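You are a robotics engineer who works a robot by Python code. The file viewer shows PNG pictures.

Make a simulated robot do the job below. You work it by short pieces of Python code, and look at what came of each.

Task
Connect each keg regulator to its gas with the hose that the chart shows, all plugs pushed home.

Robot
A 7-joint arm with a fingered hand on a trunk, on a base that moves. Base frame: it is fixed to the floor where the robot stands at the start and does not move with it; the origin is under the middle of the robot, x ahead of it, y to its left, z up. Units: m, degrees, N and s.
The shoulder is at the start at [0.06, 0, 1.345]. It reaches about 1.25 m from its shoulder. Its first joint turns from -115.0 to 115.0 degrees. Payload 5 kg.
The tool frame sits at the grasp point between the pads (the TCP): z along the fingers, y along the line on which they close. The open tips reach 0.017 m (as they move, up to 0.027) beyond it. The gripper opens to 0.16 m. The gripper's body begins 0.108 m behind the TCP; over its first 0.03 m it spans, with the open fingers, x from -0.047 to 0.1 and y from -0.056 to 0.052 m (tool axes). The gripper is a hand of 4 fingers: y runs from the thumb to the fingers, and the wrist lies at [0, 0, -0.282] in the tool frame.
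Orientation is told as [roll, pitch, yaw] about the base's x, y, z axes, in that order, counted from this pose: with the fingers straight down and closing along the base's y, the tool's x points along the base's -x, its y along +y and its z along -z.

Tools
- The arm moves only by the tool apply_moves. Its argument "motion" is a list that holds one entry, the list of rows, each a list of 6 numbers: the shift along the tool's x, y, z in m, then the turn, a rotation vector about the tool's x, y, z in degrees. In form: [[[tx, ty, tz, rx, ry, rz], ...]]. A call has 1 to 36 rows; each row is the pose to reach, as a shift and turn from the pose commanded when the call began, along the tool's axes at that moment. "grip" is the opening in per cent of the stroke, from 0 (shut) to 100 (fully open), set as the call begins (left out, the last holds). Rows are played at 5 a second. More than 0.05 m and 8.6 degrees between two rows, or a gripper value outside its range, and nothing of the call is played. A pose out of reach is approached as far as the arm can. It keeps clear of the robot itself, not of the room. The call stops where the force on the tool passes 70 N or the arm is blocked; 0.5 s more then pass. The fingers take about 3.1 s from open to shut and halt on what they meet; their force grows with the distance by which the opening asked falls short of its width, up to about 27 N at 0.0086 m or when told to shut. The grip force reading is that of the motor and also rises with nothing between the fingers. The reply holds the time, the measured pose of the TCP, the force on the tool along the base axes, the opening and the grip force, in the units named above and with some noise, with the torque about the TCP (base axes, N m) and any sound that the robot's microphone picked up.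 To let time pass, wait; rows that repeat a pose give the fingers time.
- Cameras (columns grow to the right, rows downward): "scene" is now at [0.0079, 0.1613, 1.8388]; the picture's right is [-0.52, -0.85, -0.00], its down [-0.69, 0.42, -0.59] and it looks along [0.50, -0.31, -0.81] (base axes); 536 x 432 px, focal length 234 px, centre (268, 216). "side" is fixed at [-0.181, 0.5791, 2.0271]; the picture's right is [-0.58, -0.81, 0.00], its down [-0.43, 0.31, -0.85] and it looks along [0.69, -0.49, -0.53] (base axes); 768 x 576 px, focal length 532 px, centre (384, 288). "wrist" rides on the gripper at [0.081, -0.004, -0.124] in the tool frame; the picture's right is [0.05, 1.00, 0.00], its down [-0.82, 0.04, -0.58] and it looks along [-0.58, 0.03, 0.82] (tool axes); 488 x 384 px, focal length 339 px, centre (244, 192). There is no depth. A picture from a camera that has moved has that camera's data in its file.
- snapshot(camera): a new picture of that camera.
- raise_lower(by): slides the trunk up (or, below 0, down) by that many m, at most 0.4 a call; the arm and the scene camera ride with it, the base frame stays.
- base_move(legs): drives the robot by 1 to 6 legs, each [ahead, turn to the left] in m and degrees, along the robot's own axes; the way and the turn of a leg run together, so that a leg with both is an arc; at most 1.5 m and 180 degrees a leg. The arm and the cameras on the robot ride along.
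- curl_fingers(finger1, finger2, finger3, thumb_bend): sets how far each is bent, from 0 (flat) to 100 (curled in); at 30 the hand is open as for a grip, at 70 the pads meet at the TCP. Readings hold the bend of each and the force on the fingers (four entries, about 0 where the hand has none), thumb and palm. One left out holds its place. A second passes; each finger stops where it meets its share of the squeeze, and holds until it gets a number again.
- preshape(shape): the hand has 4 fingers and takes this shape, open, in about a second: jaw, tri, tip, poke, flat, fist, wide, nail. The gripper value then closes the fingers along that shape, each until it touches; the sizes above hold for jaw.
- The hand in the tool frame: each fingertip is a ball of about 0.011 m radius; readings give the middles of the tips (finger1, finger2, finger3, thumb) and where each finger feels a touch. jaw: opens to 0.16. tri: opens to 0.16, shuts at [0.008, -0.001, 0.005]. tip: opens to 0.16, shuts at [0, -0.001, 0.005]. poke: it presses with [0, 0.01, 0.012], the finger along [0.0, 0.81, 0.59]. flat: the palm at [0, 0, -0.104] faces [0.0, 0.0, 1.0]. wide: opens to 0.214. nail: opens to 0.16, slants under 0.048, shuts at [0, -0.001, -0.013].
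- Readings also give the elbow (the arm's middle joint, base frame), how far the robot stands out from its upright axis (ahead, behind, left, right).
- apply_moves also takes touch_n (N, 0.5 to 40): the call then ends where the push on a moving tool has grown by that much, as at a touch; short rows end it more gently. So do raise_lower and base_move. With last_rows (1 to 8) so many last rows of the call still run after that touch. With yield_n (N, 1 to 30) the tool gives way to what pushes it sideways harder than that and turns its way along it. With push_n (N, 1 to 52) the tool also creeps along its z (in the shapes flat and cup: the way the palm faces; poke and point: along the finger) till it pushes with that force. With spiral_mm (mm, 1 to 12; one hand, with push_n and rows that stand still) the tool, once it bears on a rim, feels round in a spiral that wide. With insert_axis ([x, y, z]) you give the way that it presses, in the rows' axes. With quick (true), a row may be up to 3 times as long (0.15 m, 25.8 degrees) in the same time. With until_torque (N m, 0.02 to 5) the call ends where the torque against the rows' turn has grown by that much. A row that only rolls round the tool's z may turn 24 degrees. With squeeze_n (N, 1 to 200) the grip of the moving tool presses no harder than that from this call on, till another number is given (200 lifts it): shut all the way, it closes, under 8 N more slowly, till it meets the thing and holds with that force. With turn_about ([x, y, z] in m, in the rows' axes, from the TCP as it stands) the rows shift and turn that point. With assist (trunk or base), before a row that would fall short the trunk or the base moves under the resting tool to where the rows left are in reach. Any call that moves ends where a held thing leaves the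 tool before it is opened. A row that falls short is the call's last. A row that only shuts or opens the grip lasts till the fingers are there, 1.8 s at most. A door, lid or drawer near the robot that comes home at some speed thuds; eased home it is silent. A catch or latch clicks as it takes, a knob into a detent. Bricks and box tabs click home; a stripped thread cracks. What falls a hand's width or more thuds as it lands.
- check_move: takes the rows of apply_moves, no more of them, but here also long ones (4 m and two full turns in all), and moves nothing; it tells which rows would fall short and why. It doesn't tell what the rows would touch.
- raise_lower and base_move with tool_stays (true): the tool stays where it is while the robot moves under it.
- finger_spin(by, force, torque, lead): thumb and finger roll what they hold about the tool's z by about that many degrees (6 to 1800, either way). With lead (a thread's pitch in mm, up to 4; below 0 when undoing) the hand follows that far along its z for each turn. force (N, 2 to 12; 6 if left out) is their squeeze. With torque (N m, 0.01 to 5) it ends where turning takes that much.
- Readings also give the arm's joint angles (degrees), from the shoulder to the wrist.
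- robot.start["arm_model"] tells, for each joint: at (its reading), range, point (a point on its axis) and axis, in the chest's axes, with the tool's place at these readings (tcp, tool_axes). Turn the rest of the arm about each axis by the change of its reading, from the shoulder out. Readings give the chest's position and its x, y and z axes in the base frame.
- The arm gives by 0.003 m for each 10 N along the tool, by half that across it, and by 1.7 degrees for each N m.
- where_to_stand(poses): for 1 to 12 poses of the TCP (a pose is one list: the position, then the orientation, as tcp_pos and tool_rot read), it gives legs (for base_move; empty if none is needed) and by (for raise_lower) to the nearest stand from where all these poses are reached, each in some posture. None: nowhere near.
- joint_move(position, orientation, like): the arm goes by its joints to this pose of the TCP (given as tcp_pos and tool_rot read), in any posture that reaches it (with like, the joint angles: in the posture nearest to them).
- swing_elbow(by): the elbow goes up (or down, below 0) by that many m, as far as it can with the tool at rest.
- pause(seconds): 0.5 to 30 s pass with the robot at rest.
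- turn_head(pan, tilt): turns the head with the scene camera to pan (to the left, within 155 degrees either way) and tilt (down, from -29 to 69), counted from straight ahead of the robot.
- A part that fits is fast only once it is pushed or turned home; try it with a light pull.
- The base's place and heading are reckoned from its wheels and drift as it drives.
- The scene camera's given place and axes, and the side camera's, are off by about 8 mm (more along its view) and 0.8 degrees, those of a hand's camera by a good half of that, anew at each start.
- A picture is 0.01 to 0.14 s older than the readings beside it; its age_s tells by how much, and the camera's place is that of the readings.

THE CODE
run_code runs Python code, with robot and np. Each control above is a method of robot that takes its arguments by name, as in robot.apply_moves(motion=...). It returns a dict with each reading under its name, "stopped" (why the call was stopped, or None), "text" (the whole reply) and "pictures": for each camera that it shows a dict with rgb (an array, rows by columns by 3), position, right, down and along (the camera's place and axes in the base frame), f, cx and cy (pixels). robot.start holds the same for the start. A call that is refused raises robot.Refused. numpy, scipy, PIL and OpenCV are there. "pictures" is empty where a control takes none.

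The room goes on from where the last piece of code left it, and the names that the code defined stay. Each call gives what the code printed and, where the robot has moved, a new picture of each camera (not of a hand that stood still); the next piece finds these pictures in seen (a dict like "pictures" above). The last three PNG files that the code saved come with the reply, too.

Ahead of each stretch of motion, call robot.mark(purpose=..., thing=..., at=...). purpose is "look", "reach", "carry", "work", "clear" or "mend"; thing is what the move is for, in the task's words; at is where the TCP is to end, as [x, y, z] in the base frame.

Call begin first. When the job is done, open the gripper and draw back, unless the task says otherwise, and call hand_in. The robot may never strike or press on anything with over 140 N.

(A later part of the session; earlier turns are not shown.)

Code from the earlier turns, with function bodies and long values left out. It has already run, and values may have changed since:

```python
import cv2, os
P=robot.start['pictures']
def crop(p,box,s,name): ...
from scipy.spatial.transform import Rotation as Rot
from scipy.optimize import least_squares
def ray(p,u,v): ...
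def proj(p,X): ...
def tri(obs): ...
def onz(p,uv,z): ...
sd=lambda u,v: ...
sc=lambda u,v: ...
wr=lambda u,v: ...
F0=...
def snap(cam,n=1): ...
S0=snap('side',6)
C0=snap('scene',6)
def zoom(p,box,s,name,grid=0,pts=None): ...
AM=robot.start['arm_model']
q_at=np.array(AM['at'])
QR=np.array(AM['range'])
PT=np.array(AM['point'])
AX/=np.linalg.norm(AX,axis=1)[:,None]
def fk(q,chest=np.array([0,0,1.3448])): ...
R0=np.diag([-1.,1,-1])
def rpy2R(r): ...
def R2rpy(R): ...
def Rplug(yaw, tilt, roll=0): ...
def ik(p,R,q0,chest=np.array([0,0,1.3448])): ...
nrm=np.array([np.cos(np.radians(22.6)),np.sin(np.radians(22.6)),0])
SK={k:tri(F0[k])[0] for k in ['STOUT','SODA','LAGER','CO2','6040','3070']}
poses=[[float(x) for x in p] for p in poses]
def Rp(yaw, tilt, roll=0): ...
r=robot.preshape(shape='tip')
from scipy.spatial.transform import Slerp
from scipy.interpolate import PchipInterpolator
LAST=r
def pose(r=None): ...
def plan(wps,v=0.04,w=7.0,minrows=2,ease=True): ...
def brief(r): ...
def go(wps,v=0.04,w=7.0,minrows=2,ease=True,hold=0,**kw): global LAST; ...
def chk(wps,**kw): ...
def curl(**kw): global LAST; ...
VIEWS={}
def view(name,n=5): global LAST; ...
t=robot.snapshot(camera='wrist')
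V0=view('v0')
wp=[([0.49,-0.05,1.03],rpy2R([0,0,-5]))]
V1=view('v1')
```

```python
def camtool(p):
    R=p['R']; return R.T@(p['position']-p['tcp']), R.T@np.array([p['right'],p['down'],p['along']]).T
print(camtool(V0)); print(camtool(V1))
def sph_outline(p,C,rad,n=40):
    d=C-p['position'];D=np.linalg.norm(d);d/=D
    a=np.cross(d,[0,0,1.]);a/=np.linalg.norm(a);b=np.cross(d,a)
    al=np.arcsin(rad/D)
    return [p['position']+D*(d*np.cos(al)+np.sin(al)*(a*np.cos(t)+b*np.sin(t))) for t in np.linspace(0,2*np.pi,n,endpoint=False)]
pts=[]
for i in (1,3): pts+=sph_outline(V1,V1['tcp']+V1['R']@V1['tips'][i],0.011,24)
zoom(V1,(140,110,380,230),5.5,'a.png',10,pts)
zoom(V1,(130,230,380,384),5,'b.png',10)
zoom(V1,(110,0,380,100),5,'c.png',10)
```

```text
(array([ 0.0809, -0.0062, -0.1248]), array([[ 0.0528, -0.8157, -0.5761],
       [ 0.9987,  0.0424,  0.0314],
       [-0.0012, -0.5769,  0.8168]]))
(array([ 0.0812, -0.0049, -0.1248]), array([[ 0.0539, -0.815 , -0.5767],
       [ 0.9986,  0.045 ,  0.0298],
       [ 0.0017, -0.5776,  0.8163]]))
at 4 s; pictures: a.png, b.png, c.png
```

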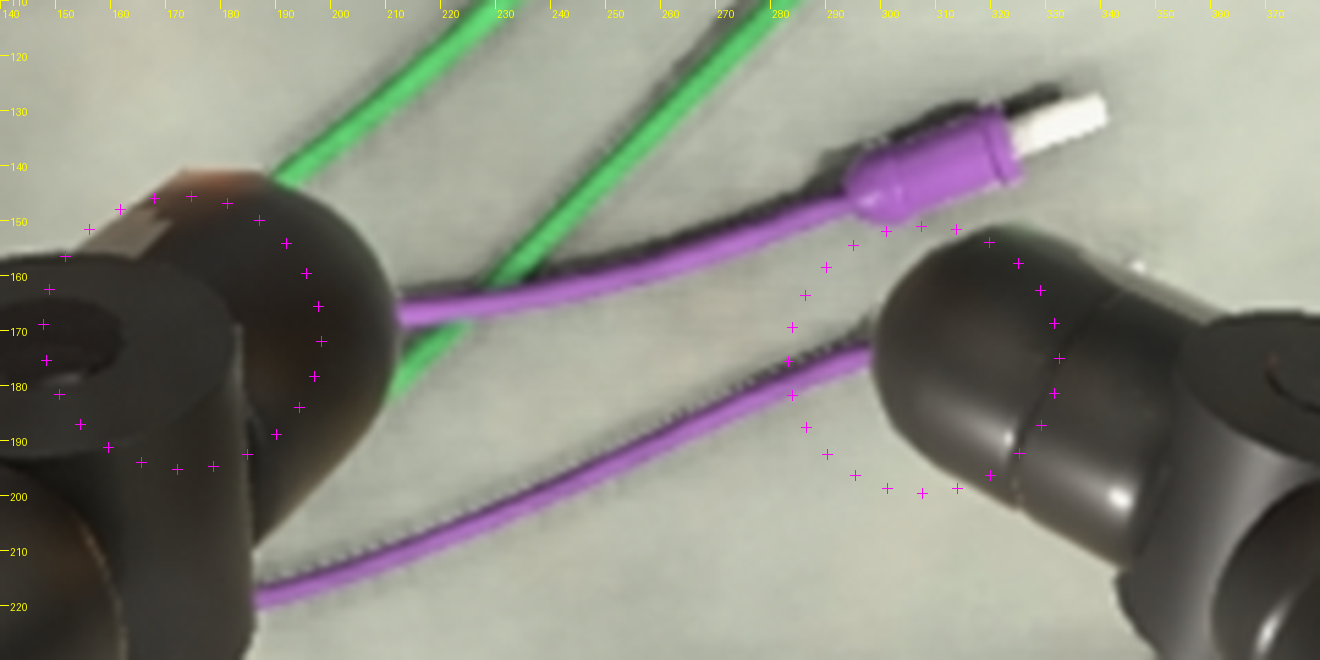

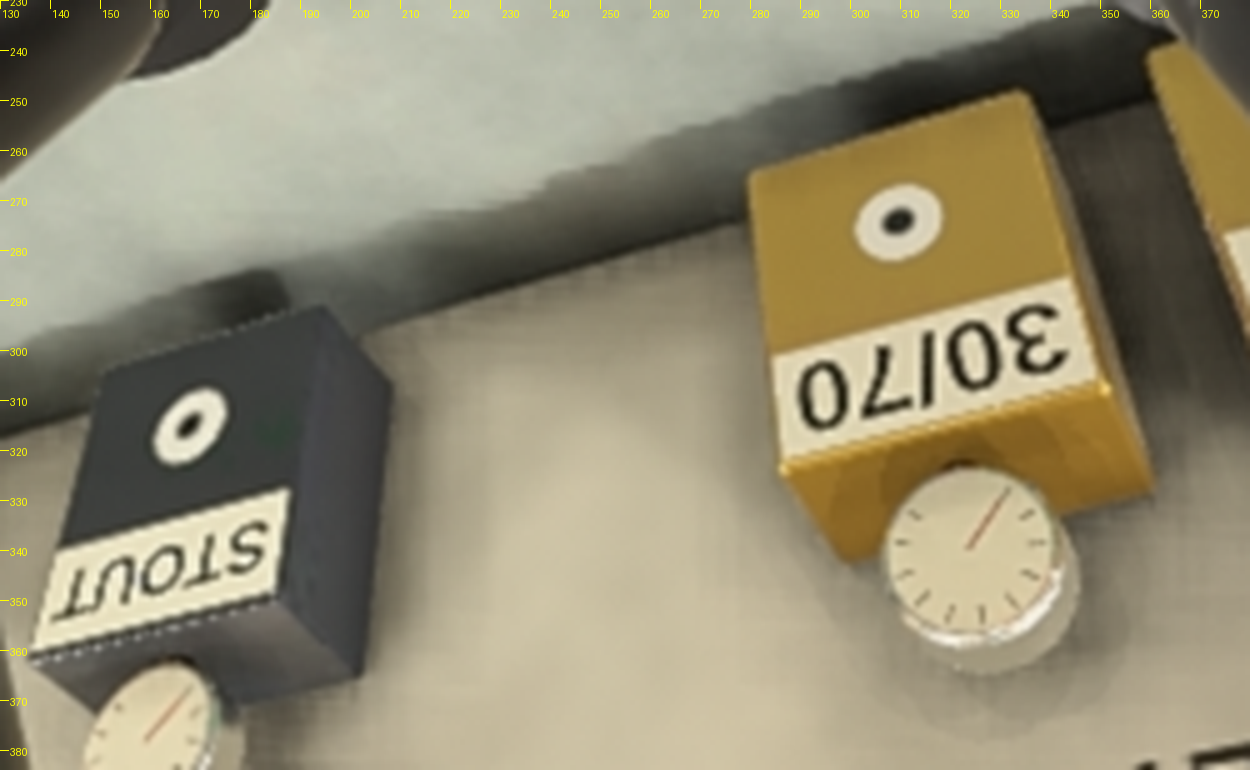

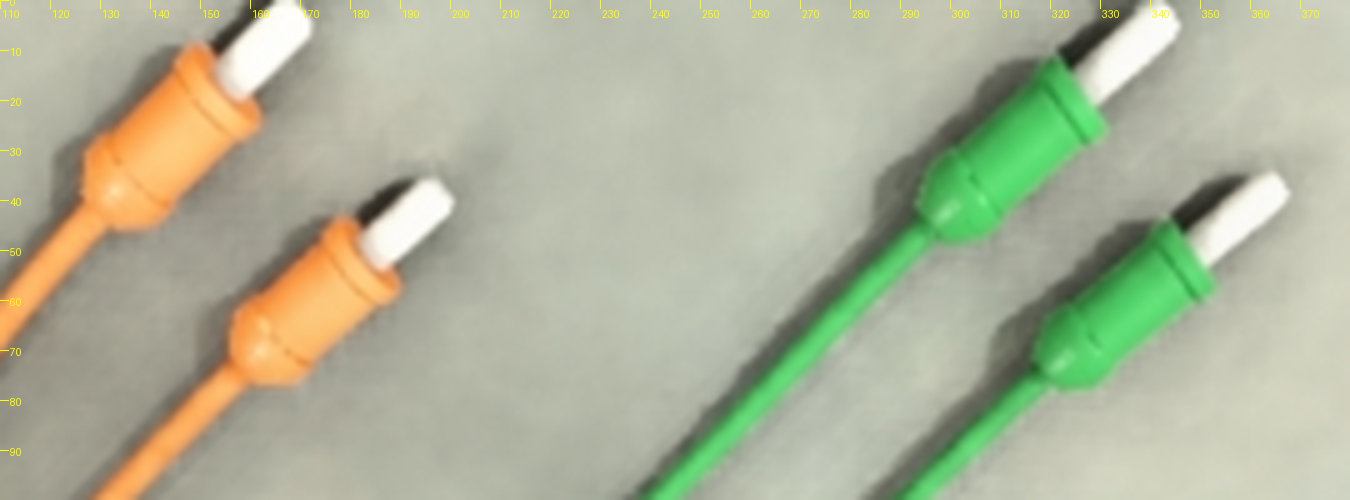

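```python
from scipy.ndimage import map_coordinates
def samp(p,uv):
    uv=np.array(uv,float); return np.stack([map_coordinates(p['rgb'][...,c].astype(float),[uv[...,1]-0.5,uv[...,0]-0.5],order=1,mode='nearest') for c in range(3)],-1)
def ball_edges(p,c,rad,angs):
    out=[]
    for a in np.radians(angs):
        d=np.array([np.cos(a),np.sin(a)]); rr=np.arange(rad-5,rad+5,0.1)
        g=samp(p,np.array(c)+rr[:,None]*d).max(1)
        lo,hi=g[:15].mean(),g[-15:].mean()
        if hi-lo<50: continue
        i=np.argmax(g>(lo+hi)/2); out.append(np.array(c)+rr[i]*d)
    return out
def ring(p,c,rad):
    x0,y0=int(c[0]-rad),int(c[1]-rad); a=p['rgb'][y0:y0+2*rad+1,x0:x0+2*rad+1,2].astype(np.float32)
    s=8; b=cv2.resize(a,None,fx=s,fy=s,interpolation=cv2.INTER_CUBIC)
    th=(np.percentile(b,97)+np.percentile(b,25))/2
    cs,_=cv2.findContours((b>th).astype(np.uint8),cv2.RETR_EXTERNAL,cv2.CHAIN_APPROX_NONE)
    cc=((c[0]-x0)*s,(c[1]-y0)*s)
    k=max(cs,key=lambda k:cv2.pointPolygonTest(k,cc,True))
    (u,v),ax,an=cv2.fitEllipse(k)
    return (x0+(u+.5)/s,y0+(v+.5)/s),np.array(ax)/s
print(ring(V1,(309.5,274),13),ring(V1,(168,315),12))
for c in [(337,280),(263,296),(195,311)]: print(ring(V0,c,9))
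print(ring(V0,(440,257),9))
zoom(V0,(160,230,488,370),4.5,'a.png',10)
zoom(V0,(370,80,488,160),8,'b.png',10)
zoom(V0,(0,120,120,240),6,'c.png',10)
```

```text
((309.8356647491455, 274.56996059417725), array([14.092 , 17.7945])) ((168.09256839752197, 315.34861278533936), array([10.4948, 17.0531]))
((337.0644416809082, 280.10990047454834), array([ 8.7583, 10.9   ]))
((263.1486177444458, 296.1945266723633), array([ 8.2223, 10.4188]))
((195.43801307678223, 310.9726285934448), array([ 7.4186, 10.3524]))
((441.4132413864136, 257.2159547805786), array([ 9.042 , 10.9915]))
at 4 s; pictures: a.png, b.png, c.png
```

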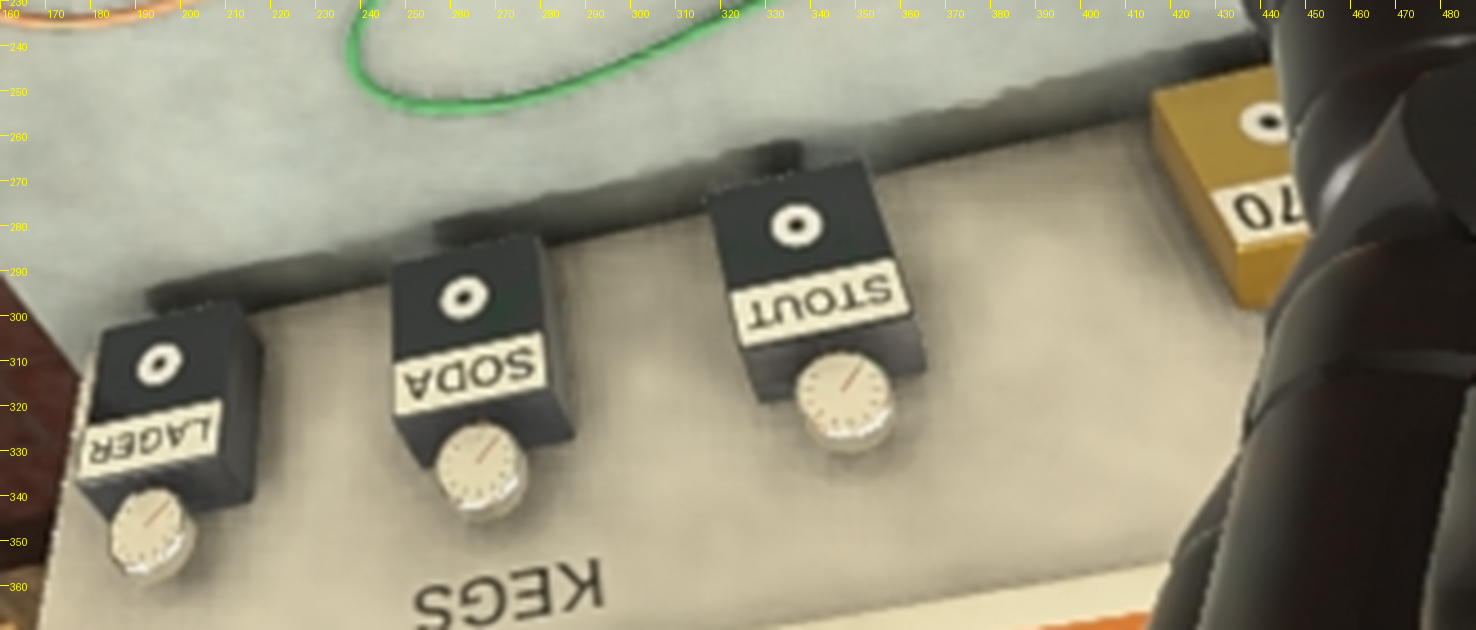

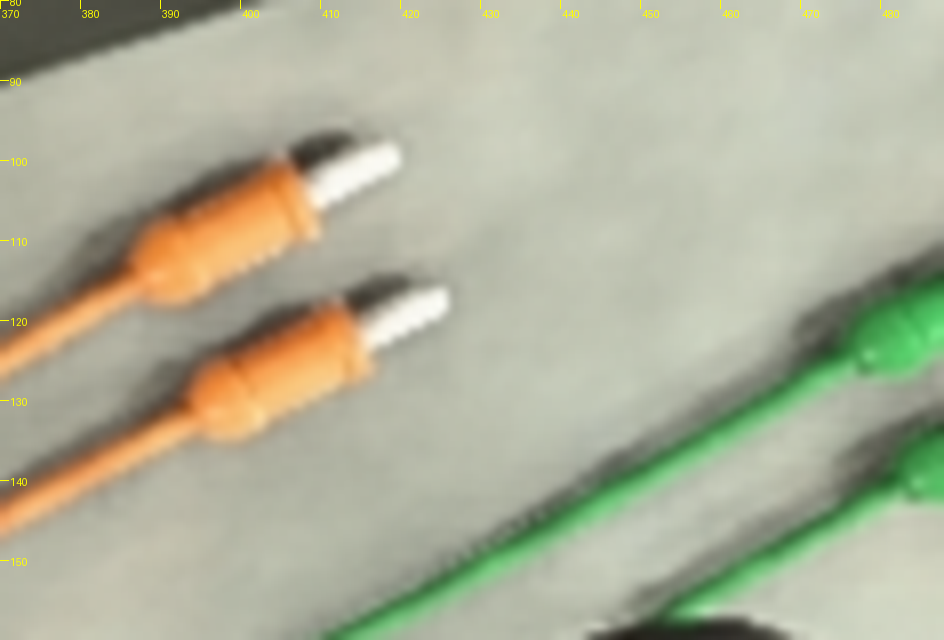

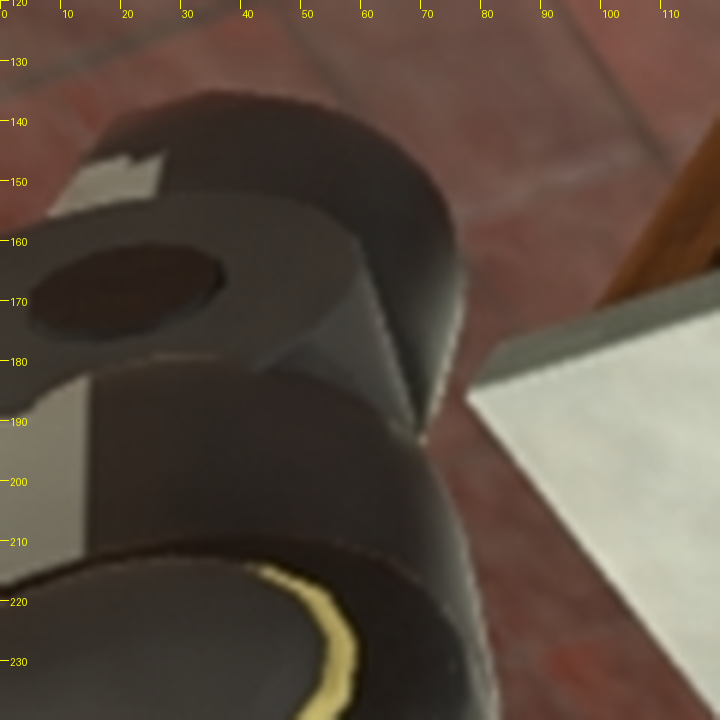

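```python
for i in range(3):
    q=robot.snapshot(camera='wrist')['pictures']['wrist']; print(q['position'],q['along'])
VIEWS['side']=S0; VIEWS['scene']=C0
OBS=[]  # view, name, uv, sigma
def add(v,n,uv,s=0.5): OBS.append((v,n,np.array(uv,float),s))
for k,o in F0.items():
    if k in ('panelTR','panelTL','panelBL'): continue
    for p,uv in o:
        if p is P['side']: add('side',k,uv,0.7)
        if p is P['scene']: add('scene',k,uv,0.7)
add('v0','STOUT',(337.06,280.11),.25);add('v0','SODA',(263.15,296.19),.25);add('v0','LAGER',(195.44,310.97),.25);add('v0','3070',(442.0,257.2),.4)
add('v1','STOUT',(168.09,315.35),.25);add('v1','3070',(309.84,274.57),.25)
add('v0','corner',(77.7,186),.7)
add('v0','oAtip',(425.7,117.3));add('v0','oBtip',(419.7,99.1));add('v1','oAtip',(198.0,38.0));add('v1','oBtip',(169.5,2.0),1)
add('v1','gAtip',(365.8,36.3));add('v1','gBtip',(343.7,1.8),1);add('v1','pBtip',(340.5,129.7))
add('v0','oAback',(393.8,131.3),.8);add('v0','oBback',(386.5,114.8),.8);add('v1','oAback',(159,73.3),.8);add('v1','oBback',(130,42.5),.8)
add('v0','gBback',(476.5,125.3),.8);add('v1','gBback',(295.7,45.2),.8);add('v0','gAback',(482.7,140.3),.8);add('v1','gAback',(318.8,74.5),.8)
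add('v0','stBL',(351.5,265.3));add('v1','stBL',(194.6,291));add('v0','stBR',(317,274.5));add('v1','stBR',(150.3,305))
add('v0','stTLb',(366,312.3));add('v1','stTLb',(202.3,365))
add('v0','stLabBL',(357.6,287.4));add('v1','stLabBL',(188,327.4));add('v0','stLabBR',(321.8,295));add('v1','stLabBR',(141.6,339.8))
add('v0','g3BR',(415.8,250.5));add('v1','g3BR',(279.5,264.5));add('v0','g3TR',(435,285.3));add('v1','g3TR',(286,324.3));add('v0','g3TRb',(435.5,298),.8);add('v1','g3TRb',(299.3,343),.8)
add('v0','stGauge',(347.3,317.2));add('v1','stGauge',(159.3,377.5))
BALL=[] # view, idx, edge points
BALL.append(('v1',1,ball_edges(V1,(323.3,175.2),24.8,np.arange(130,275,12))))
BALL.append(('v1',3,ball_edges(V1,(182,170),30,np.arange(-55,35,10))))
BALL.append(('v0',3,[np.array(x) for x in [(50,136.8),(60,140.3),(70,147.3),(76,156),(78,166)]]))
RAD={0:.011,1:.011,2:.011,3:.013}
def Rc(p):
    M=np.array([p['right'],p['down'],p['along']]).T; return Rot.from_matrix(M).as_matrix()
def corr(p,d):
    M=Rc(p); q=dict(p); q['position']=p['position']+M@d[:3]; M2=M@Rot.from_rotvec(d[3:6]).as_matrix()
    q['right'],q['down'],q['along']=M2.T; return q
CT=[]  # camera-in-tool samples
def ct_sample(r,p):
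    a,R=pose(r); CT.append((R.T@(p['position']-a),R.T@Rc(p)))
ct_sample(robot.start,P['wrist']); ct_sample(r,V0); ct_sample(LAST,V1)
def ct():
    return (np.sum([c[0] for c in CT],0)+3*np.array([.081,-.004,-.124]))/(len(CT)+3),Rot.from_matrix([c[1] for c in CT]).mean().as_matrix()
def tool_of(p):
    t,M=ct(); R=Rc(p)@M.T; return p['position']-R@t,R
XP={}
def BA(verbose=True):
    global DW,DS,DC,XP
    names=sorted({n for v,n,_,_ in OBS if sum(1 for o in OBS if o[1]==n)>=2})
    X0=[tri([(VIEWS[v],uv) for v,m,uv,s in OBS if m==n])[0] for n in names]
    wv=[v for v in VIEWS if v not in('side','scene')]
    def cams(x):
        c={}
        for v,p in VIEWS.items():
            c[v]=corr(p,x[6:12]) if v=='side' else corr(p,x[12:18]) if v=='scene' else corr(p,x[:6])
        return c
    TO={v:tool_of(VIEWS[v]) for v in wv}
    def f(x,det=False):
        c=cams(x); X=dict(zip(names,x[18:].reshape(-1,3))); res=[]
        for v,n,uv,s in OBS:
            if n in X:
                e=proj(c[v],X[n])-uv; res+=list(e/s)
                if det and np.abs(e/s).max()>2: print('  big',v,n,e)
        for v,i,E in BALL:
            a,R=TO[v]; C=a+R@VIEWS[v]['tips'][i]; d=C-c[v]['position']; D=np.linalg.norm(d)
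            ee=[(np.arccos(ray(c[v],*e)[1]@d/D)-np.arcsin(RAD[i]/D))*339 for e in E]
            res+=list(np.array(ee)/(0.8*np.sqrt(len(E)/2)))
            if det: print('  ball',v,i,np.round(ee,1))
        res+=list(x[:3]/0.005)+list(x[3:6]/0.008)+list(x[6:9]/0.01)+list(x[9:12]/0.014)+list(x[12:15]/0.01)+list(x[15:18]/0.014)
        return np.array(res)
    s=least_squares(f,np.r_[np.zeros(18),np.ravel(X0)],x_scale=0.01,loss='soft_l1',f_scale=2)
    DW,DS,DC=s.x[:6],s.x[6:12],s.x[12:18]; XP=dict(zip(names,s.x[18:].reshape(-1,3)))
    sd_=np.sqrt(np.diag(np.linalg.inv(s.jac.T@s.jac)))
    if verbose:
        f(s.x,True); print('DW',DW,sd_[:6]);print('DS',DS);print('DC',DC)
        for i,n in enumerate(names): print(n,XP[n],sd_[18+3*i:21+3*i])
BA()
```

```text
[ 0.4078 -0.049   1.1549] [ 0.5769 -0.025  -0.8164]
[ 0.4078 -0.049   1.1549] [ 0.5769 -0.025  -0.8164]
[ 0.4078 -0.049   1.1549] [ 0.5769 -0.025  -0.8164]
  ball v1 1 [-3.5 -3.4 -3.  -2.9 -2.  -2.  -1.4 -1.3 -1.2 -1.  -0.7  0.4  0.1]
  ball v1 3 [-1.5 -1.7 -1.9 -2.2 -2.7 -2.4 -2.8 -2.8 -2.9]
  ball v0 3 [0.3 0.6 1.2 1.4 1.1]
DW [-0.005  -0.0025  0.0017 -0.0133 -0.0049 -0.0009] [0.0004 0.0008 0.0011 0.0044 0.0017 0.0034]
DS [ 0.0019 -0.0034  0.007  -0.0008 -0.0027 -0.004 ]
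DC [ 0.0002  0.0011  0.0034 -0.0062  0.007   0.0034]
3070 [0.7765 0.0192 0.8407] [0.0022 0.0007 0.0021]
6040 [0.7239 0.1325 0.8507] [0.0098 0.0041 0.0126]
CO2 [0.6797 0.2418 0.8493] [0.0087 0.003  0.0118]
LAGER [ 0.9998 -0.5238  0.8417] [0.0057 0.0019 0.0051]
SODA [ 0.9329 -0.3583  0.8406] [0.0043 0.0015 0.004 ]
STOUT [ 0.864  -0.1927  0.8412] [0.0019 0.0012 0.0022]
corner [ 0.6765 -0.7684  0.7726] [0.007  0.0062 0.0104]
g3BR [ 0.7918 -0.0196  0.8077] [0.0028 0.0011 0.0027]
g3TR [ 0.7937 -0.0189  0.9047] [0.0025 0.001  0.0022]
g3TRb [0.8379 0.0001 0.9037] [0.0041 0.0016 0.0029]
gAback [0.5195 0.0174 0.7898] [0.0018 0.0014 0.0036]
gAtip [0.4844 0.061  0.7879] [0.0014 0.0012 0.0032]
gBback [ 0.4895 -0.0085  0.7907] [0.0016 0.0012 0.0033]
gBtip [0.453  0.0348 0.7895] [0.0015 0.0012 0.0034]
oAback [ 0.5123 -0.1513  0.7881] [0.0018 0.0011 0.0024]
oAtip [ 0.4789 -0.1055  0.7909] [0.0015 0.0009 0.0019]
oBback [ 0.4806 -0.1746  0.789 ] [0.0017 0.0012 0.0023]
oBtip [ 0.4465 -0.1282  0.7914] [0.0016 0.0011 0.0019]
pAtip [0.6213 0.0624 0.7955] [0.0087 0.0048 0.0134]
pBtip [0.5837 0.0479 0.7907] [0.0021 0.0011 0.0035]
stBL [ 0.8495 -0.1539  0.8075] [0.0027 0.0012 0.0026]
stBR [ 0.8813 -0.2311  0.81  ] [0.0028 0.0014 0.0027]
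stGauge [ 0.8729 -0.189   0.9307] [0.0023 0.0013 0.0023]
stLabBL [ 0.8513 -0.1558  0.8703] [0.0025 0.0012 0.0024]
stLabBR [ 0.8816 -0.2304  0.8706] [0.0025 0.0014 0.0025]
stTLb [ 0.8925 -0.1359  0.9043] [0.0026 0.0013 0.0024]
at 4 s; pictures: none, as the robot has not moved
```

```python
robot.mark(purpose='reach',thing='purple hose plug',at=[0.633,0.025,0.797])
curl(finger1=20,finger3=100)
V2=view('v2'); S1=snap('side',4)
zoom(S1,(360,350,500,490),7,'a.png',20)
zoom(V2,(0,0,488,384),2.5,'b.png',20)
```

```text
stopped None | time 5.5 | tcp_pos [0.4891, -0.0515, 1.0299] | tool_rot [-0.1, 0.1, -5.0] | wrist_force [1.1, -0.9, 0.2] | wrist_torque [0.01, -0.02, 0.01] | gripper_width 0.1247 | finger_force 0.2 | bend [20.0, 60.0, 36.0, 60.0] | finger forces [0.0, 0.0, 0.0, 0.1, 0.1, 0.0] | fingertips [[0.0297, 0.1039, 0.0005], [0.0003, 0.0306, 0.0054], [-0.0294, 0.0767, 0.0123], [0.0002, -0.0322, 0.0039]] | joint angles [20.1, 31.5, 14.9, 137.0, -32.5, 14.8, -60.6] | 
  >> mean force: [0.03, -0.19, -0.22]
at 6 s; pictures: scene, wrist, side, a.png, b.png
```

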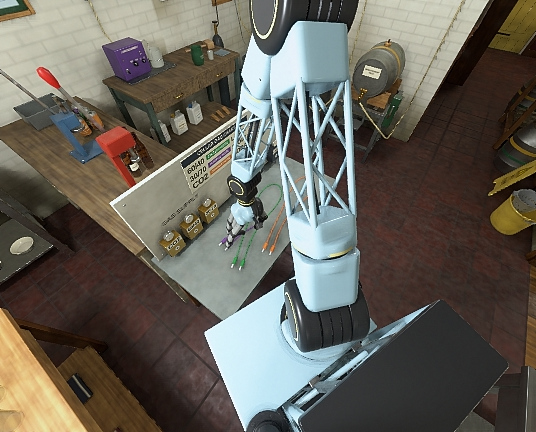

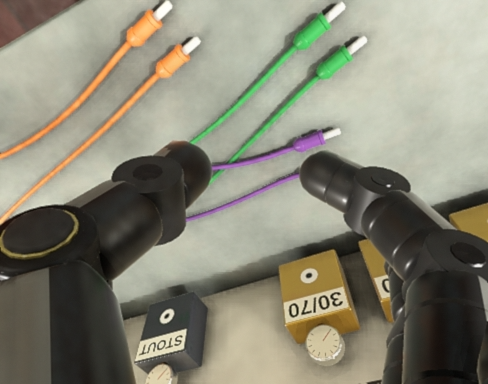

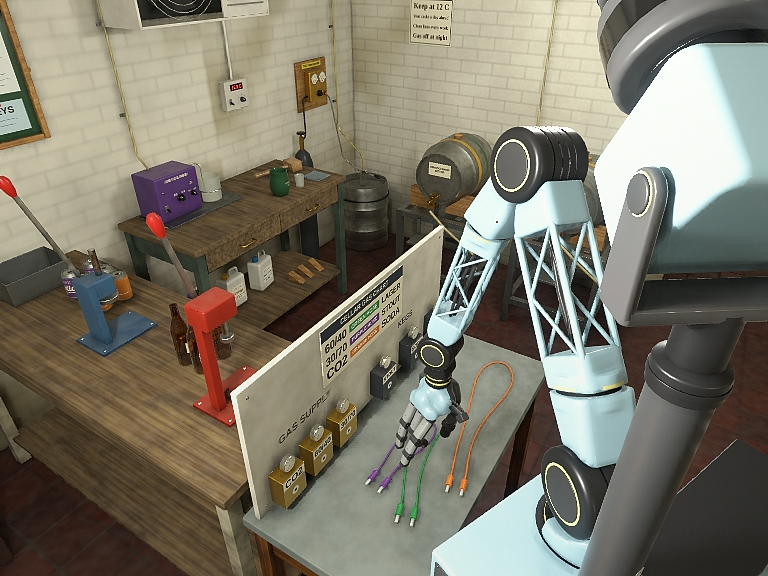

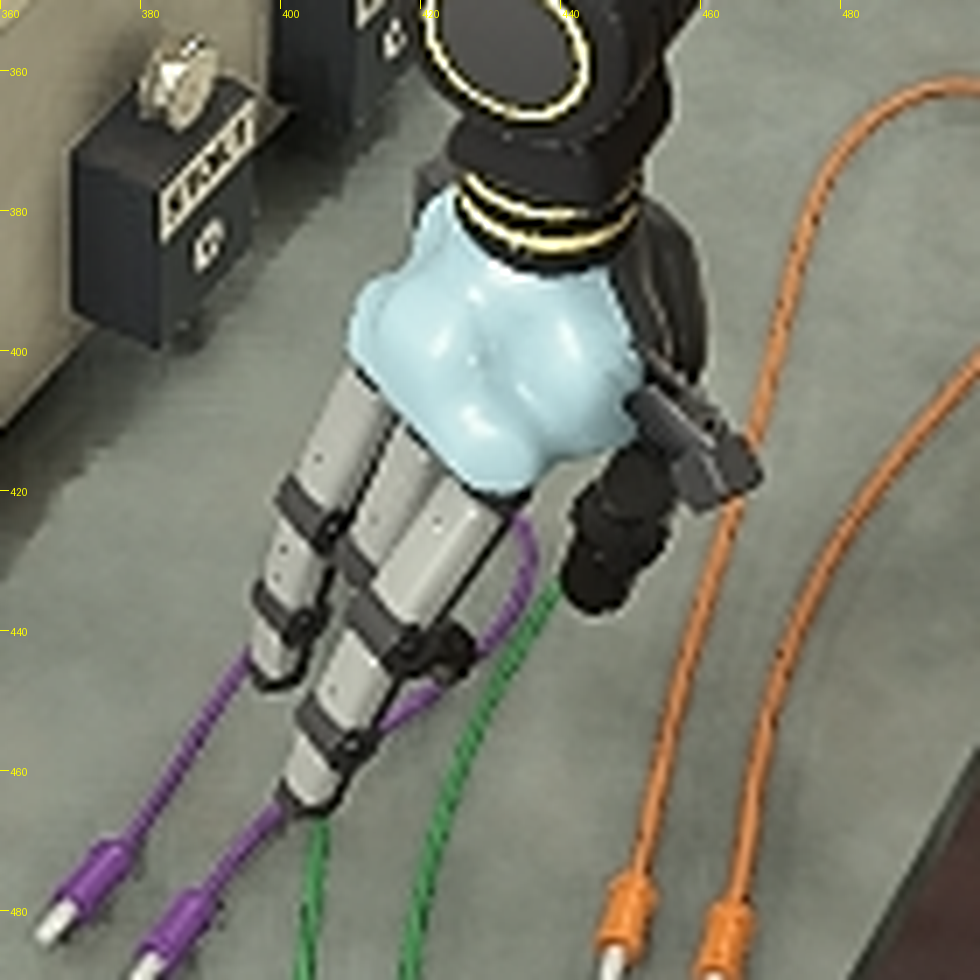

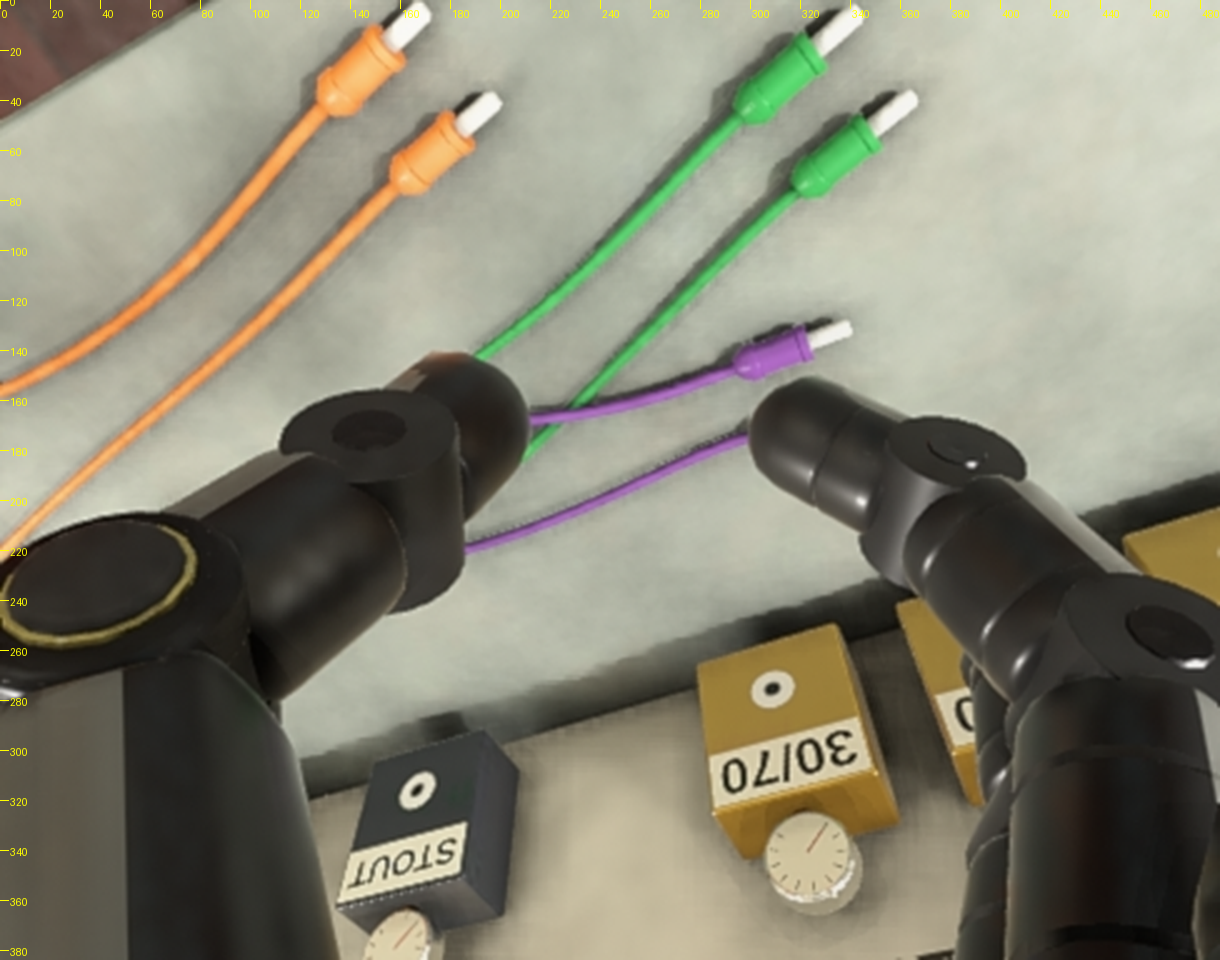

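```python
wp=[([0.618,0.018,0.885],Rp(107,25))]
chk(wp)
robot.mark(purpose='reach',thing='purple hose plug',at=[0.618,0.018,0.885])
go(wp)
V3=view('v3'); ct_sample(LAST,V3); S1=snap('side',4)
zoom(S1,(320,360,460,500),7,'a.png',20)
zoom(V3,(0,0,488,384),2.5,'b.png',20)
```

```text
every row is in reach
fingertips at the last pose, as now bent (base frame): [[0.71, 0.076, 0.899], [0.647, 0.03, 0.881], [0.699, 0.021, 0.862], [0.588, 0.011, 0.882]]
stopped None | time 8.6 | tcp_pos [0.618, 0.0194, 0.8855] | tool_rot [-0.3, 25.0, -73.2] | wrist_force [0.2, 0.1, 0.3] | wrist_torque [0.0, 0.02, 0.0] | gripper_width 0.1242 | finger_force 0.2 | bend [21.0, 60.0, 84.0, 60.0] | finger forces [0.1, 0.1, 0.0, 0.0, 0.0, 0.0] | fingertips [[0.0303, 0.1029, -0.0004], [0.0003, 0.0306, 0.0054], [-0.0306, -0.0199, -0.0132], [-0.0007, -0.0327, 0.0041]] | joint angles [27.7, 60.7, 22.9, 108.1, 3.3, 26.6, -33.6] |
at 9 s; pictures: scene, wrist, side, a.png, b.png
```

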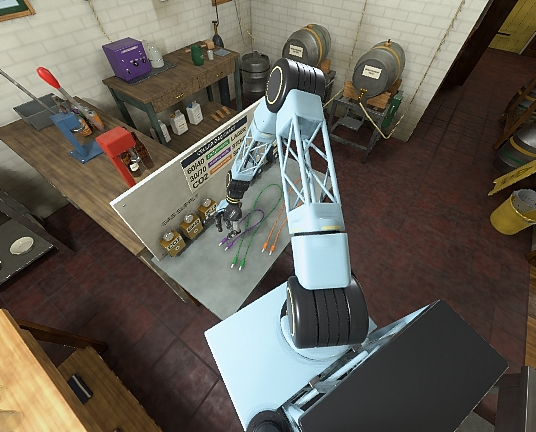

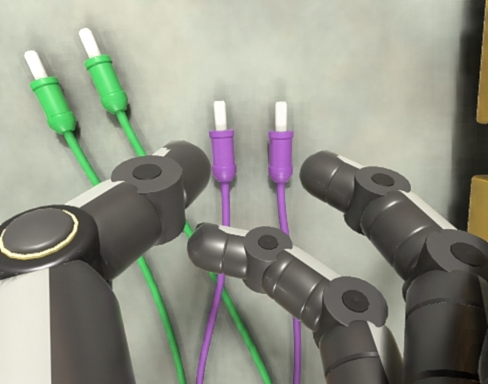

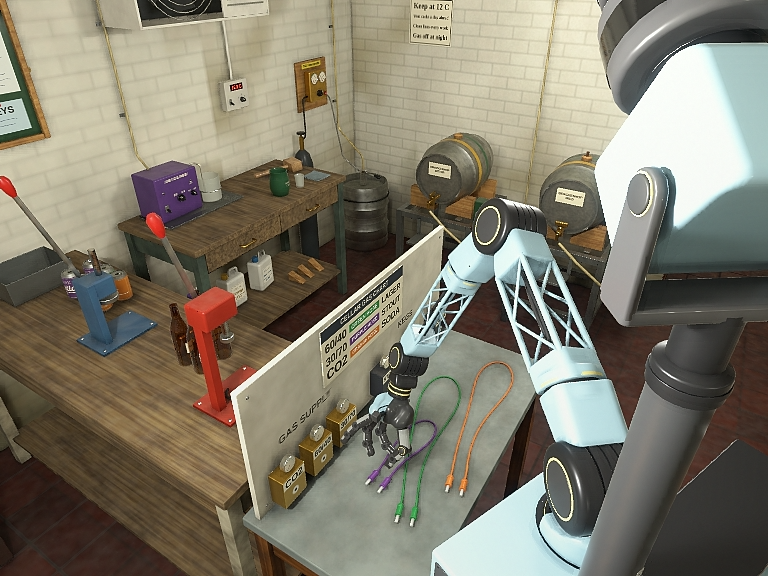

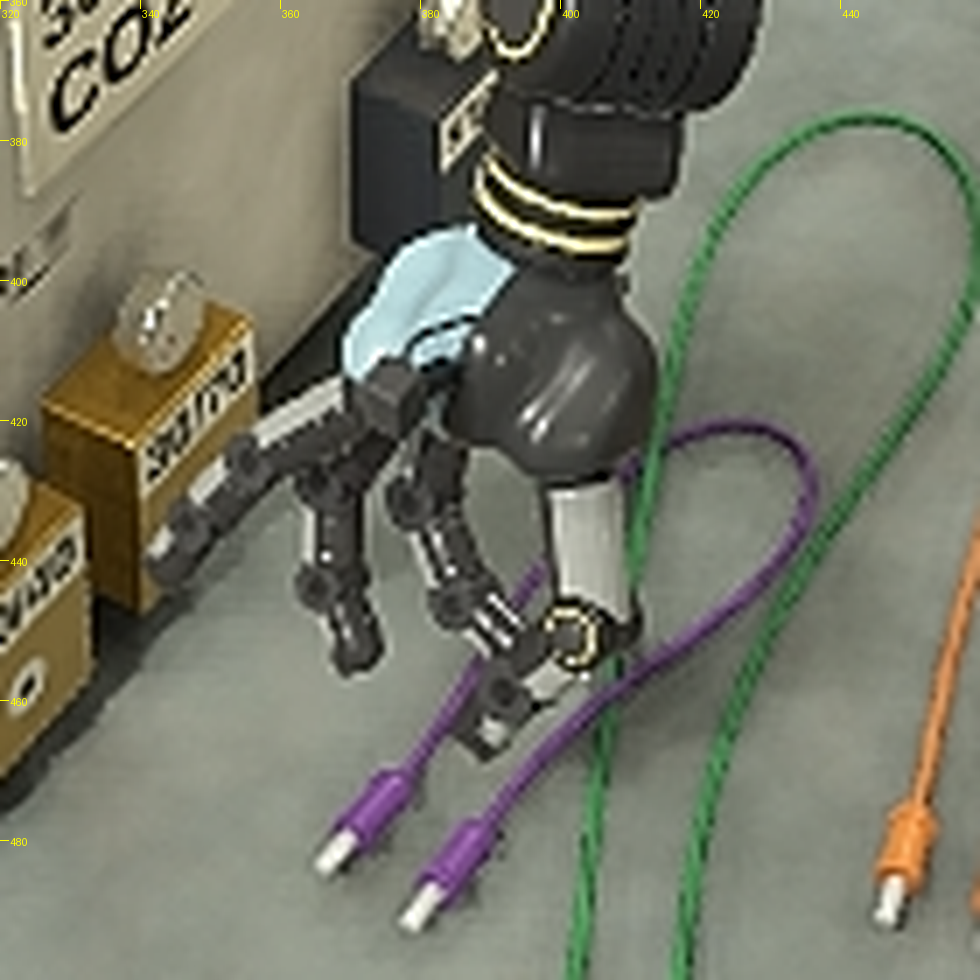

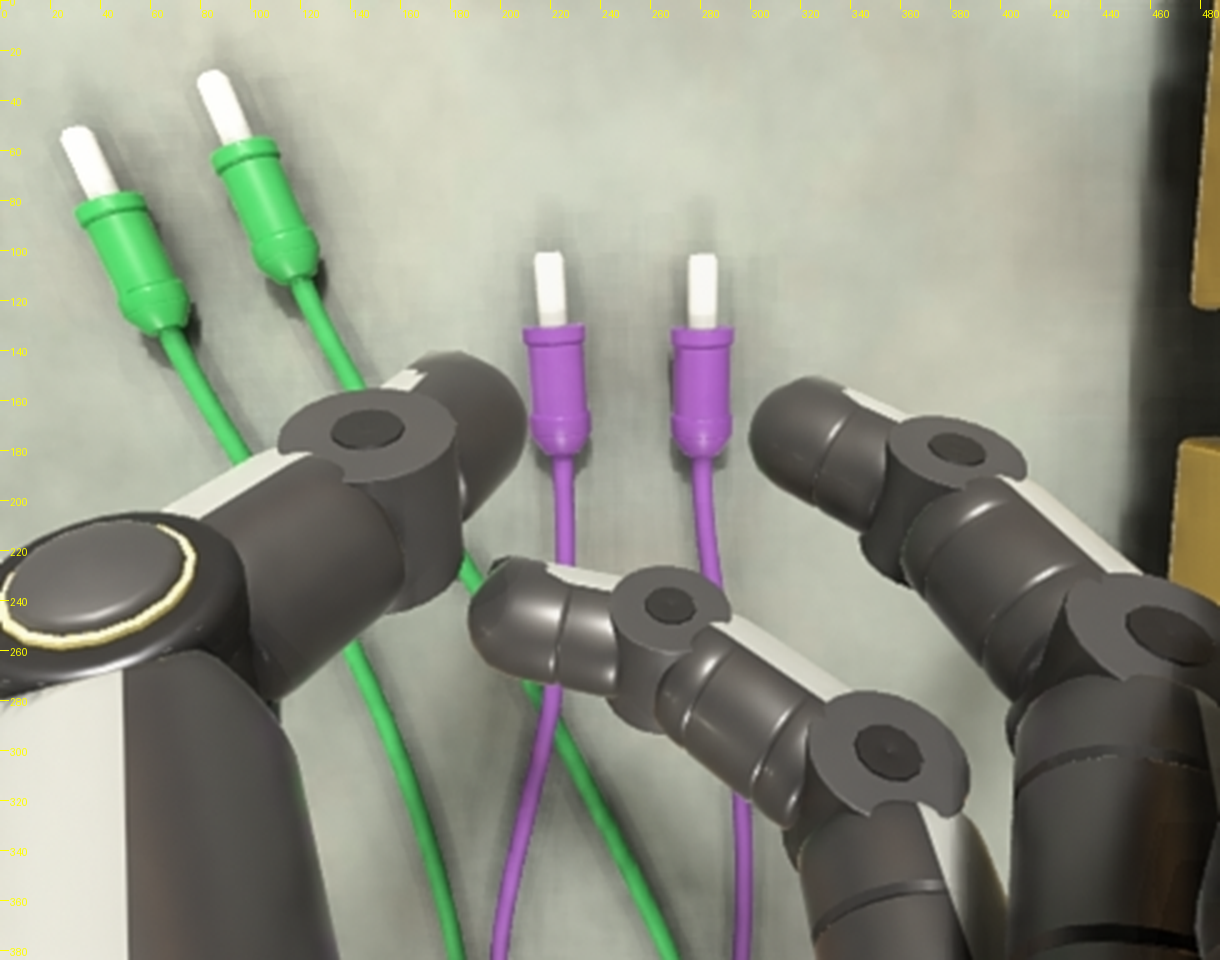

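```python
zoom(V3,(190,90,340,200),8,'a.png',10)
zoom(V3,(10,15,150,145),8,'b.png',10)
zoom(V3,(428,0,488,250),5,'c.png',10)
print(ring(V2,(309,275.5),13),ring(V2,(167,316),12))
```

```text
((309.1286449432373, 275.7888698577881), array([14.0302, 17.7425])) ((167.08346271514893, 316.29896450042725), array([10.5069, 17.1377]))
at 9 s; pictures: a.png, b.png, c.png
```

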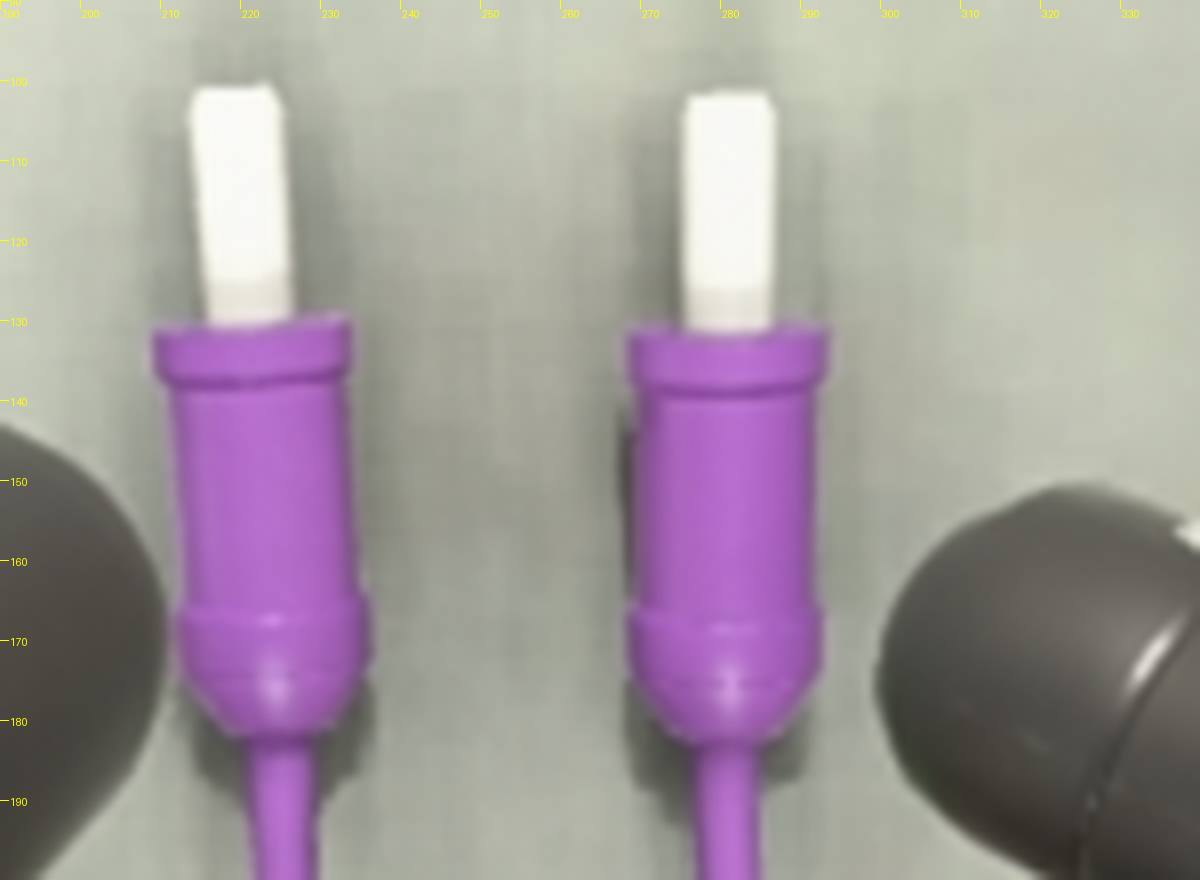

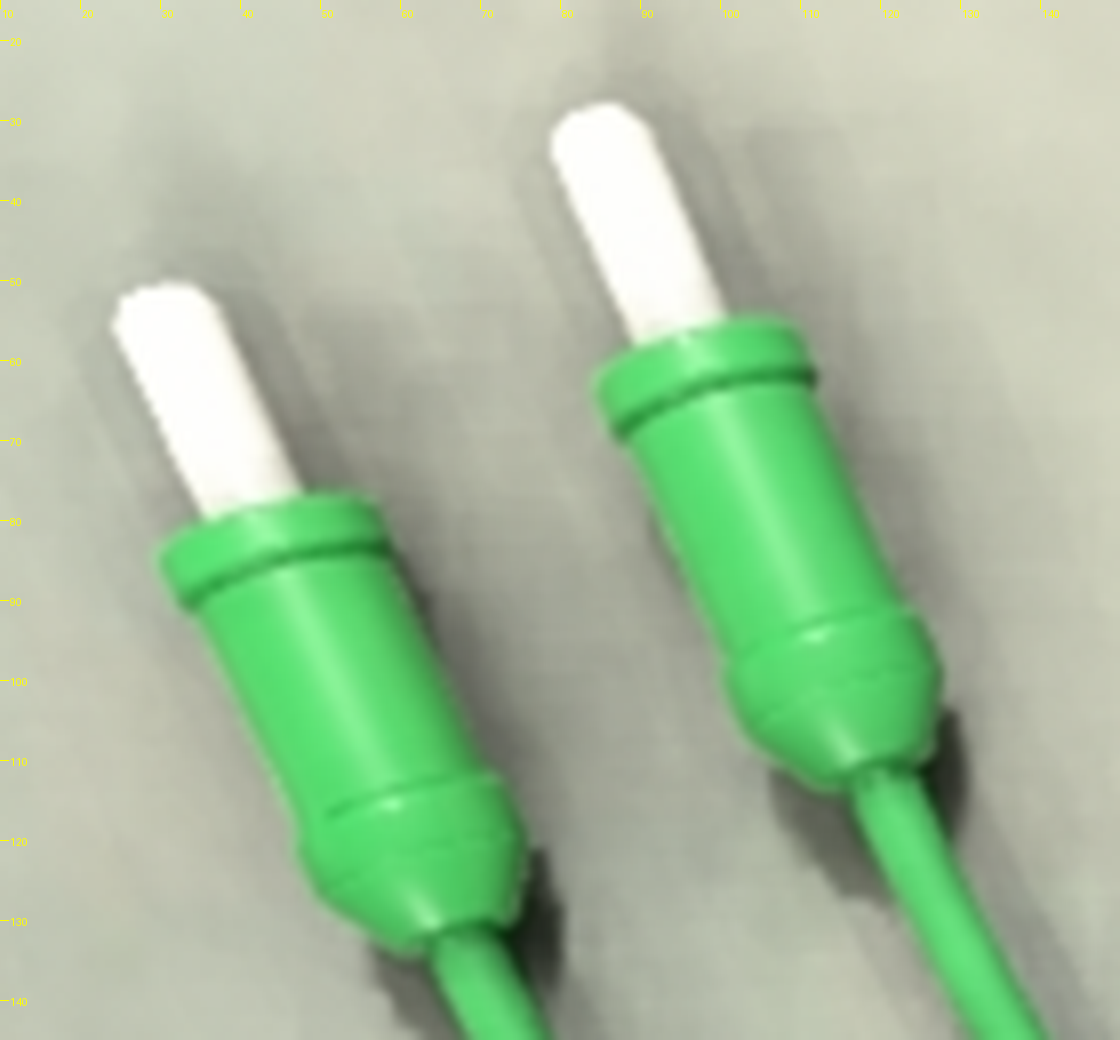

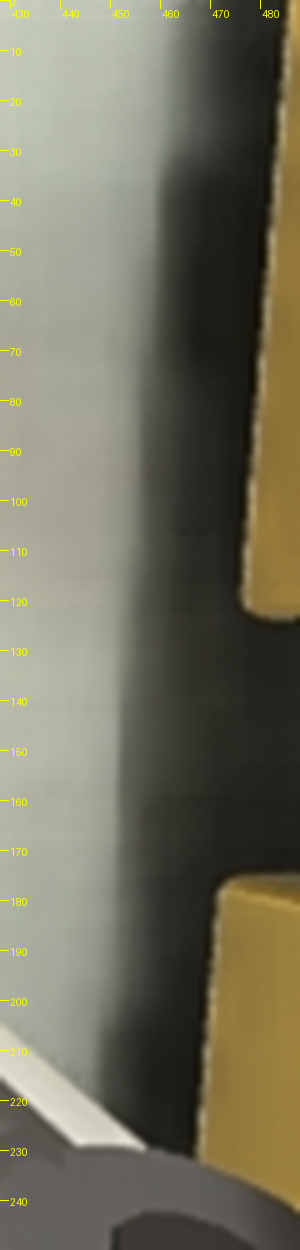

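```python
add('v3','pBtip',(219.5,100.8));add('v3','pAtip',(281.2,101.4));add('v3','gAtip',(84.7,30.3),.8);add('v3','gBtip',(30,53),.8)
add('v3','gAback',(119.5,110.5),1);add('v3','gBback',(67,130.3),1);add('v3','pBback',(224.8,181.5),.8);add('v1','pBback',(294,147),.8)
add('v3','g3BL',(471.8,177),.8);add('v1','g3BL',(334.5,248),.6);add('v3','g6BR',(476.3,122),.8);add('v1','g6BR',(359.5,241.5),.6)
add('v2','STOUT',(167.08,316.3),.25);add('v2','3070',(309.13,275.79),.25)
BALL.append(('v3',1,ball_edges(V3,(322.5,175.2),23,np.arange(140,255,12))))
BALL.append(('v3',3,ball_edges(V3,(183,170),27.5,np.arange(-55,35,10))))
tt=(V2['tips']+V3['tips'])/2
for v in (V2,V3): v['tips']=v['tips'].copy(); v['tips'][[1,3]]=tt[[1,3]]
V1['tips'][1]=[0,0.0298,0.0054];V1['tips'][3]=[0,-0.032,0.004]
RAD={0:.0102,1:.0102,2:.0102,3:.012}
BA()
for rr in [(0.0100,0.012),(0.0105,0.0125)]:
    pass
c3=corr(V3,DW)
zp=np.mean([XP[k][2] for k in ['pBtip','gAtip','gBtip']])
a=onz(c3,(281.2,101.4),zp);b=onz(c3,(280.8,130.8),zp);c=onz(c3,(280.7,182),zp);print(a,b,c,np.linalg.norm(a-b),np.linalg.norm(b-c),np.degrees(np.arctan2(*(a-c)[1::-1])))
print('flange',np.linalg.norm(onz(c3,(268.4,134),zp)-onz(c3,(293.5,134),zp)),'waist',np.linalg.norm(onz(c3,(269.4,150),zp)-onz(c3,(291.9,150),zp)),'pin',np.linalg.norm(onz(c3,(275.5,115),zp)-onz(c3,(286.8,115),zp)),'spacing',np.linalg.norm(onz(c3,(280.7,150),zp)-onz(c3,(223,150),zp)))
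print(tool_of(V3)[0],R2rpy(tool_of(V3)[1]),ct())
```

```text
ball v1 1 [ 0.  -0.1 -0.1 -0.3  0.1 -0.3 -0.1 -0.2 -0.4 -0.3 -0.1  1.   0.8]
  ball v1 3 [-0.5 -0.5 -0.4 -0.4 -0.6  0.1  0.1  0.6  0.8]
  ball v0 3 [-0.1 -0.3  0.1  0.6  1.1]
  ball v3 1 [ 0.5  0.7  0.4  0.6  0.2  0.2  0.1 -0.  -0.  -0.3]
  ball v3 3 [ 0.1 -0.2 -0.3 -0.3  0.   0.4 -0.2 -0.2]
DW [-0.0041 -0.0027 -0.0021 -0.0214 -0.0065 -0.0063] [0.0003 0.0006 0.0008 0.0033 0.001  0.0026]
DS [ 0.0002 -0.001  -0.0047  0.0046 -0.0034 -0.0068]
DC [ 0.0002  0.0027 -0.0037 -0.0019  0.0064  0.0004]
3070 [0.7775 0.0203 0.8458] [0.0016 0.0005 0.0018]
6040 [0.7264 0.1339 0.8523] [0.0096 0.004  0.0124]
CO2 [0.6819 0.2438 0.8499] [0.0085 0.0029 0.0115]
LAGER [ 1.0014 -0.5223  0.8516] [0.0054 0.0016 0.0047]
SODA [ 0.9347 -0.3571  0.8487] [0.0039 0.0012 0.0037]
STOUT [ 0.8652 -0.1916  0.8484] [0.0012 0.0009 0.0018]
corner [ 0.6763 -0.7656  0.7851] [0.0069 0.006  0.0096]
g3BL [0.7625 0.0588 0.8109] [0.0032 0.0008 0.0042]
g3BR [ 0.7927 -0.0187  0.8131] [0.0023 0.001  0.0025]
g3TR [ 0.794  -0.0175  0.9101] [0.0022 0.0009 0.0019]
g3TRb [0.8382 0.0017 0.9094] [0.0039 0.0015 0.0027]
g6BR [0.7463 0.0913 0.8143] [0.0031 0.0013 0.0044]
gAback [0.5213 0.0187 0.7893] [0.0007 0.0007 0.0015]
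gAtip [0.4851 0.0615 0.7885] [0.0006 0.0007 0.0011]
gBback [ 0.4908 -0.0072  0.7903] [0.0007 0.0008 0.0014]
gBtip [0.4541 0.035  0.7888] [0.0008 0.0008 0.0013]
oAback [ 0.5134 -0.1517  0.7917] [0.0013 0.0008 0.0023]
oAtip [ 0.4797 -0.1059  0.7942] [0.001  0.0006 0.0016]
oBback [ 0.4817 -0.1752  0.7926] [0.0012 0.0009 0.0021]
oBtip [ 0.4475 -0.1288  0.7945] [0.0011 0.0008 0.0017]
pAtip [0.6256 0.0626 0.7944] [0.0005 0.0006 0.0033]
pBback [ 0.6075 -0.0039  0.79  ] [0.0006 0.0006 0.0023]
pBtip [0.5854 0.0488 0.7917] [0.0004 0.0005 0.0015]
stBL [ 0.8508 -0.1529  0.8141] [0.0023 0.001  0.0024]
stBR [ 0.8828 -0.2302  0.8173] [0.0024 0.0012 0.0024]
stGauge [ 0.8734 -0.1875  0.9377] [0.002  0.0011 0.0019]
stLabBL [ 0.8522 -0.1546  0.8769] [0.0022 0.001  0.0021]
stLabBR [ 0.8826 -0.2292  0.8778] [0.0022 0.0012 0.0022]
stTLb [ 0.8932 -0.1344  0.9111] [0.0023 0.0011 0.0021]
[0.626  0.0631 0.7897] [0.633  0.0441 0.7897] [0.6462 0.0095 0.7897] 0.020266908383442177 0.037006043017326684 110.67379547486311
flange 0.017935954517148012 waist 0.016229249805070334 pin 0.00798630810520295 spacing 0.041533026855031276
[0.6187 0.0193 0.886 ] [ -0.2092  24.9685 -73.3033] (array([ 0.081 , -0.0048, -0.1245]), array([[ 0.0526, -0.8154, -0.5765],
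       [ 0.9986,  0.0424,  0.0312],
       [-0.001 , -0.5773,  0.8165]]))
at 9 s; pictures: none, as the robot has not moved
```

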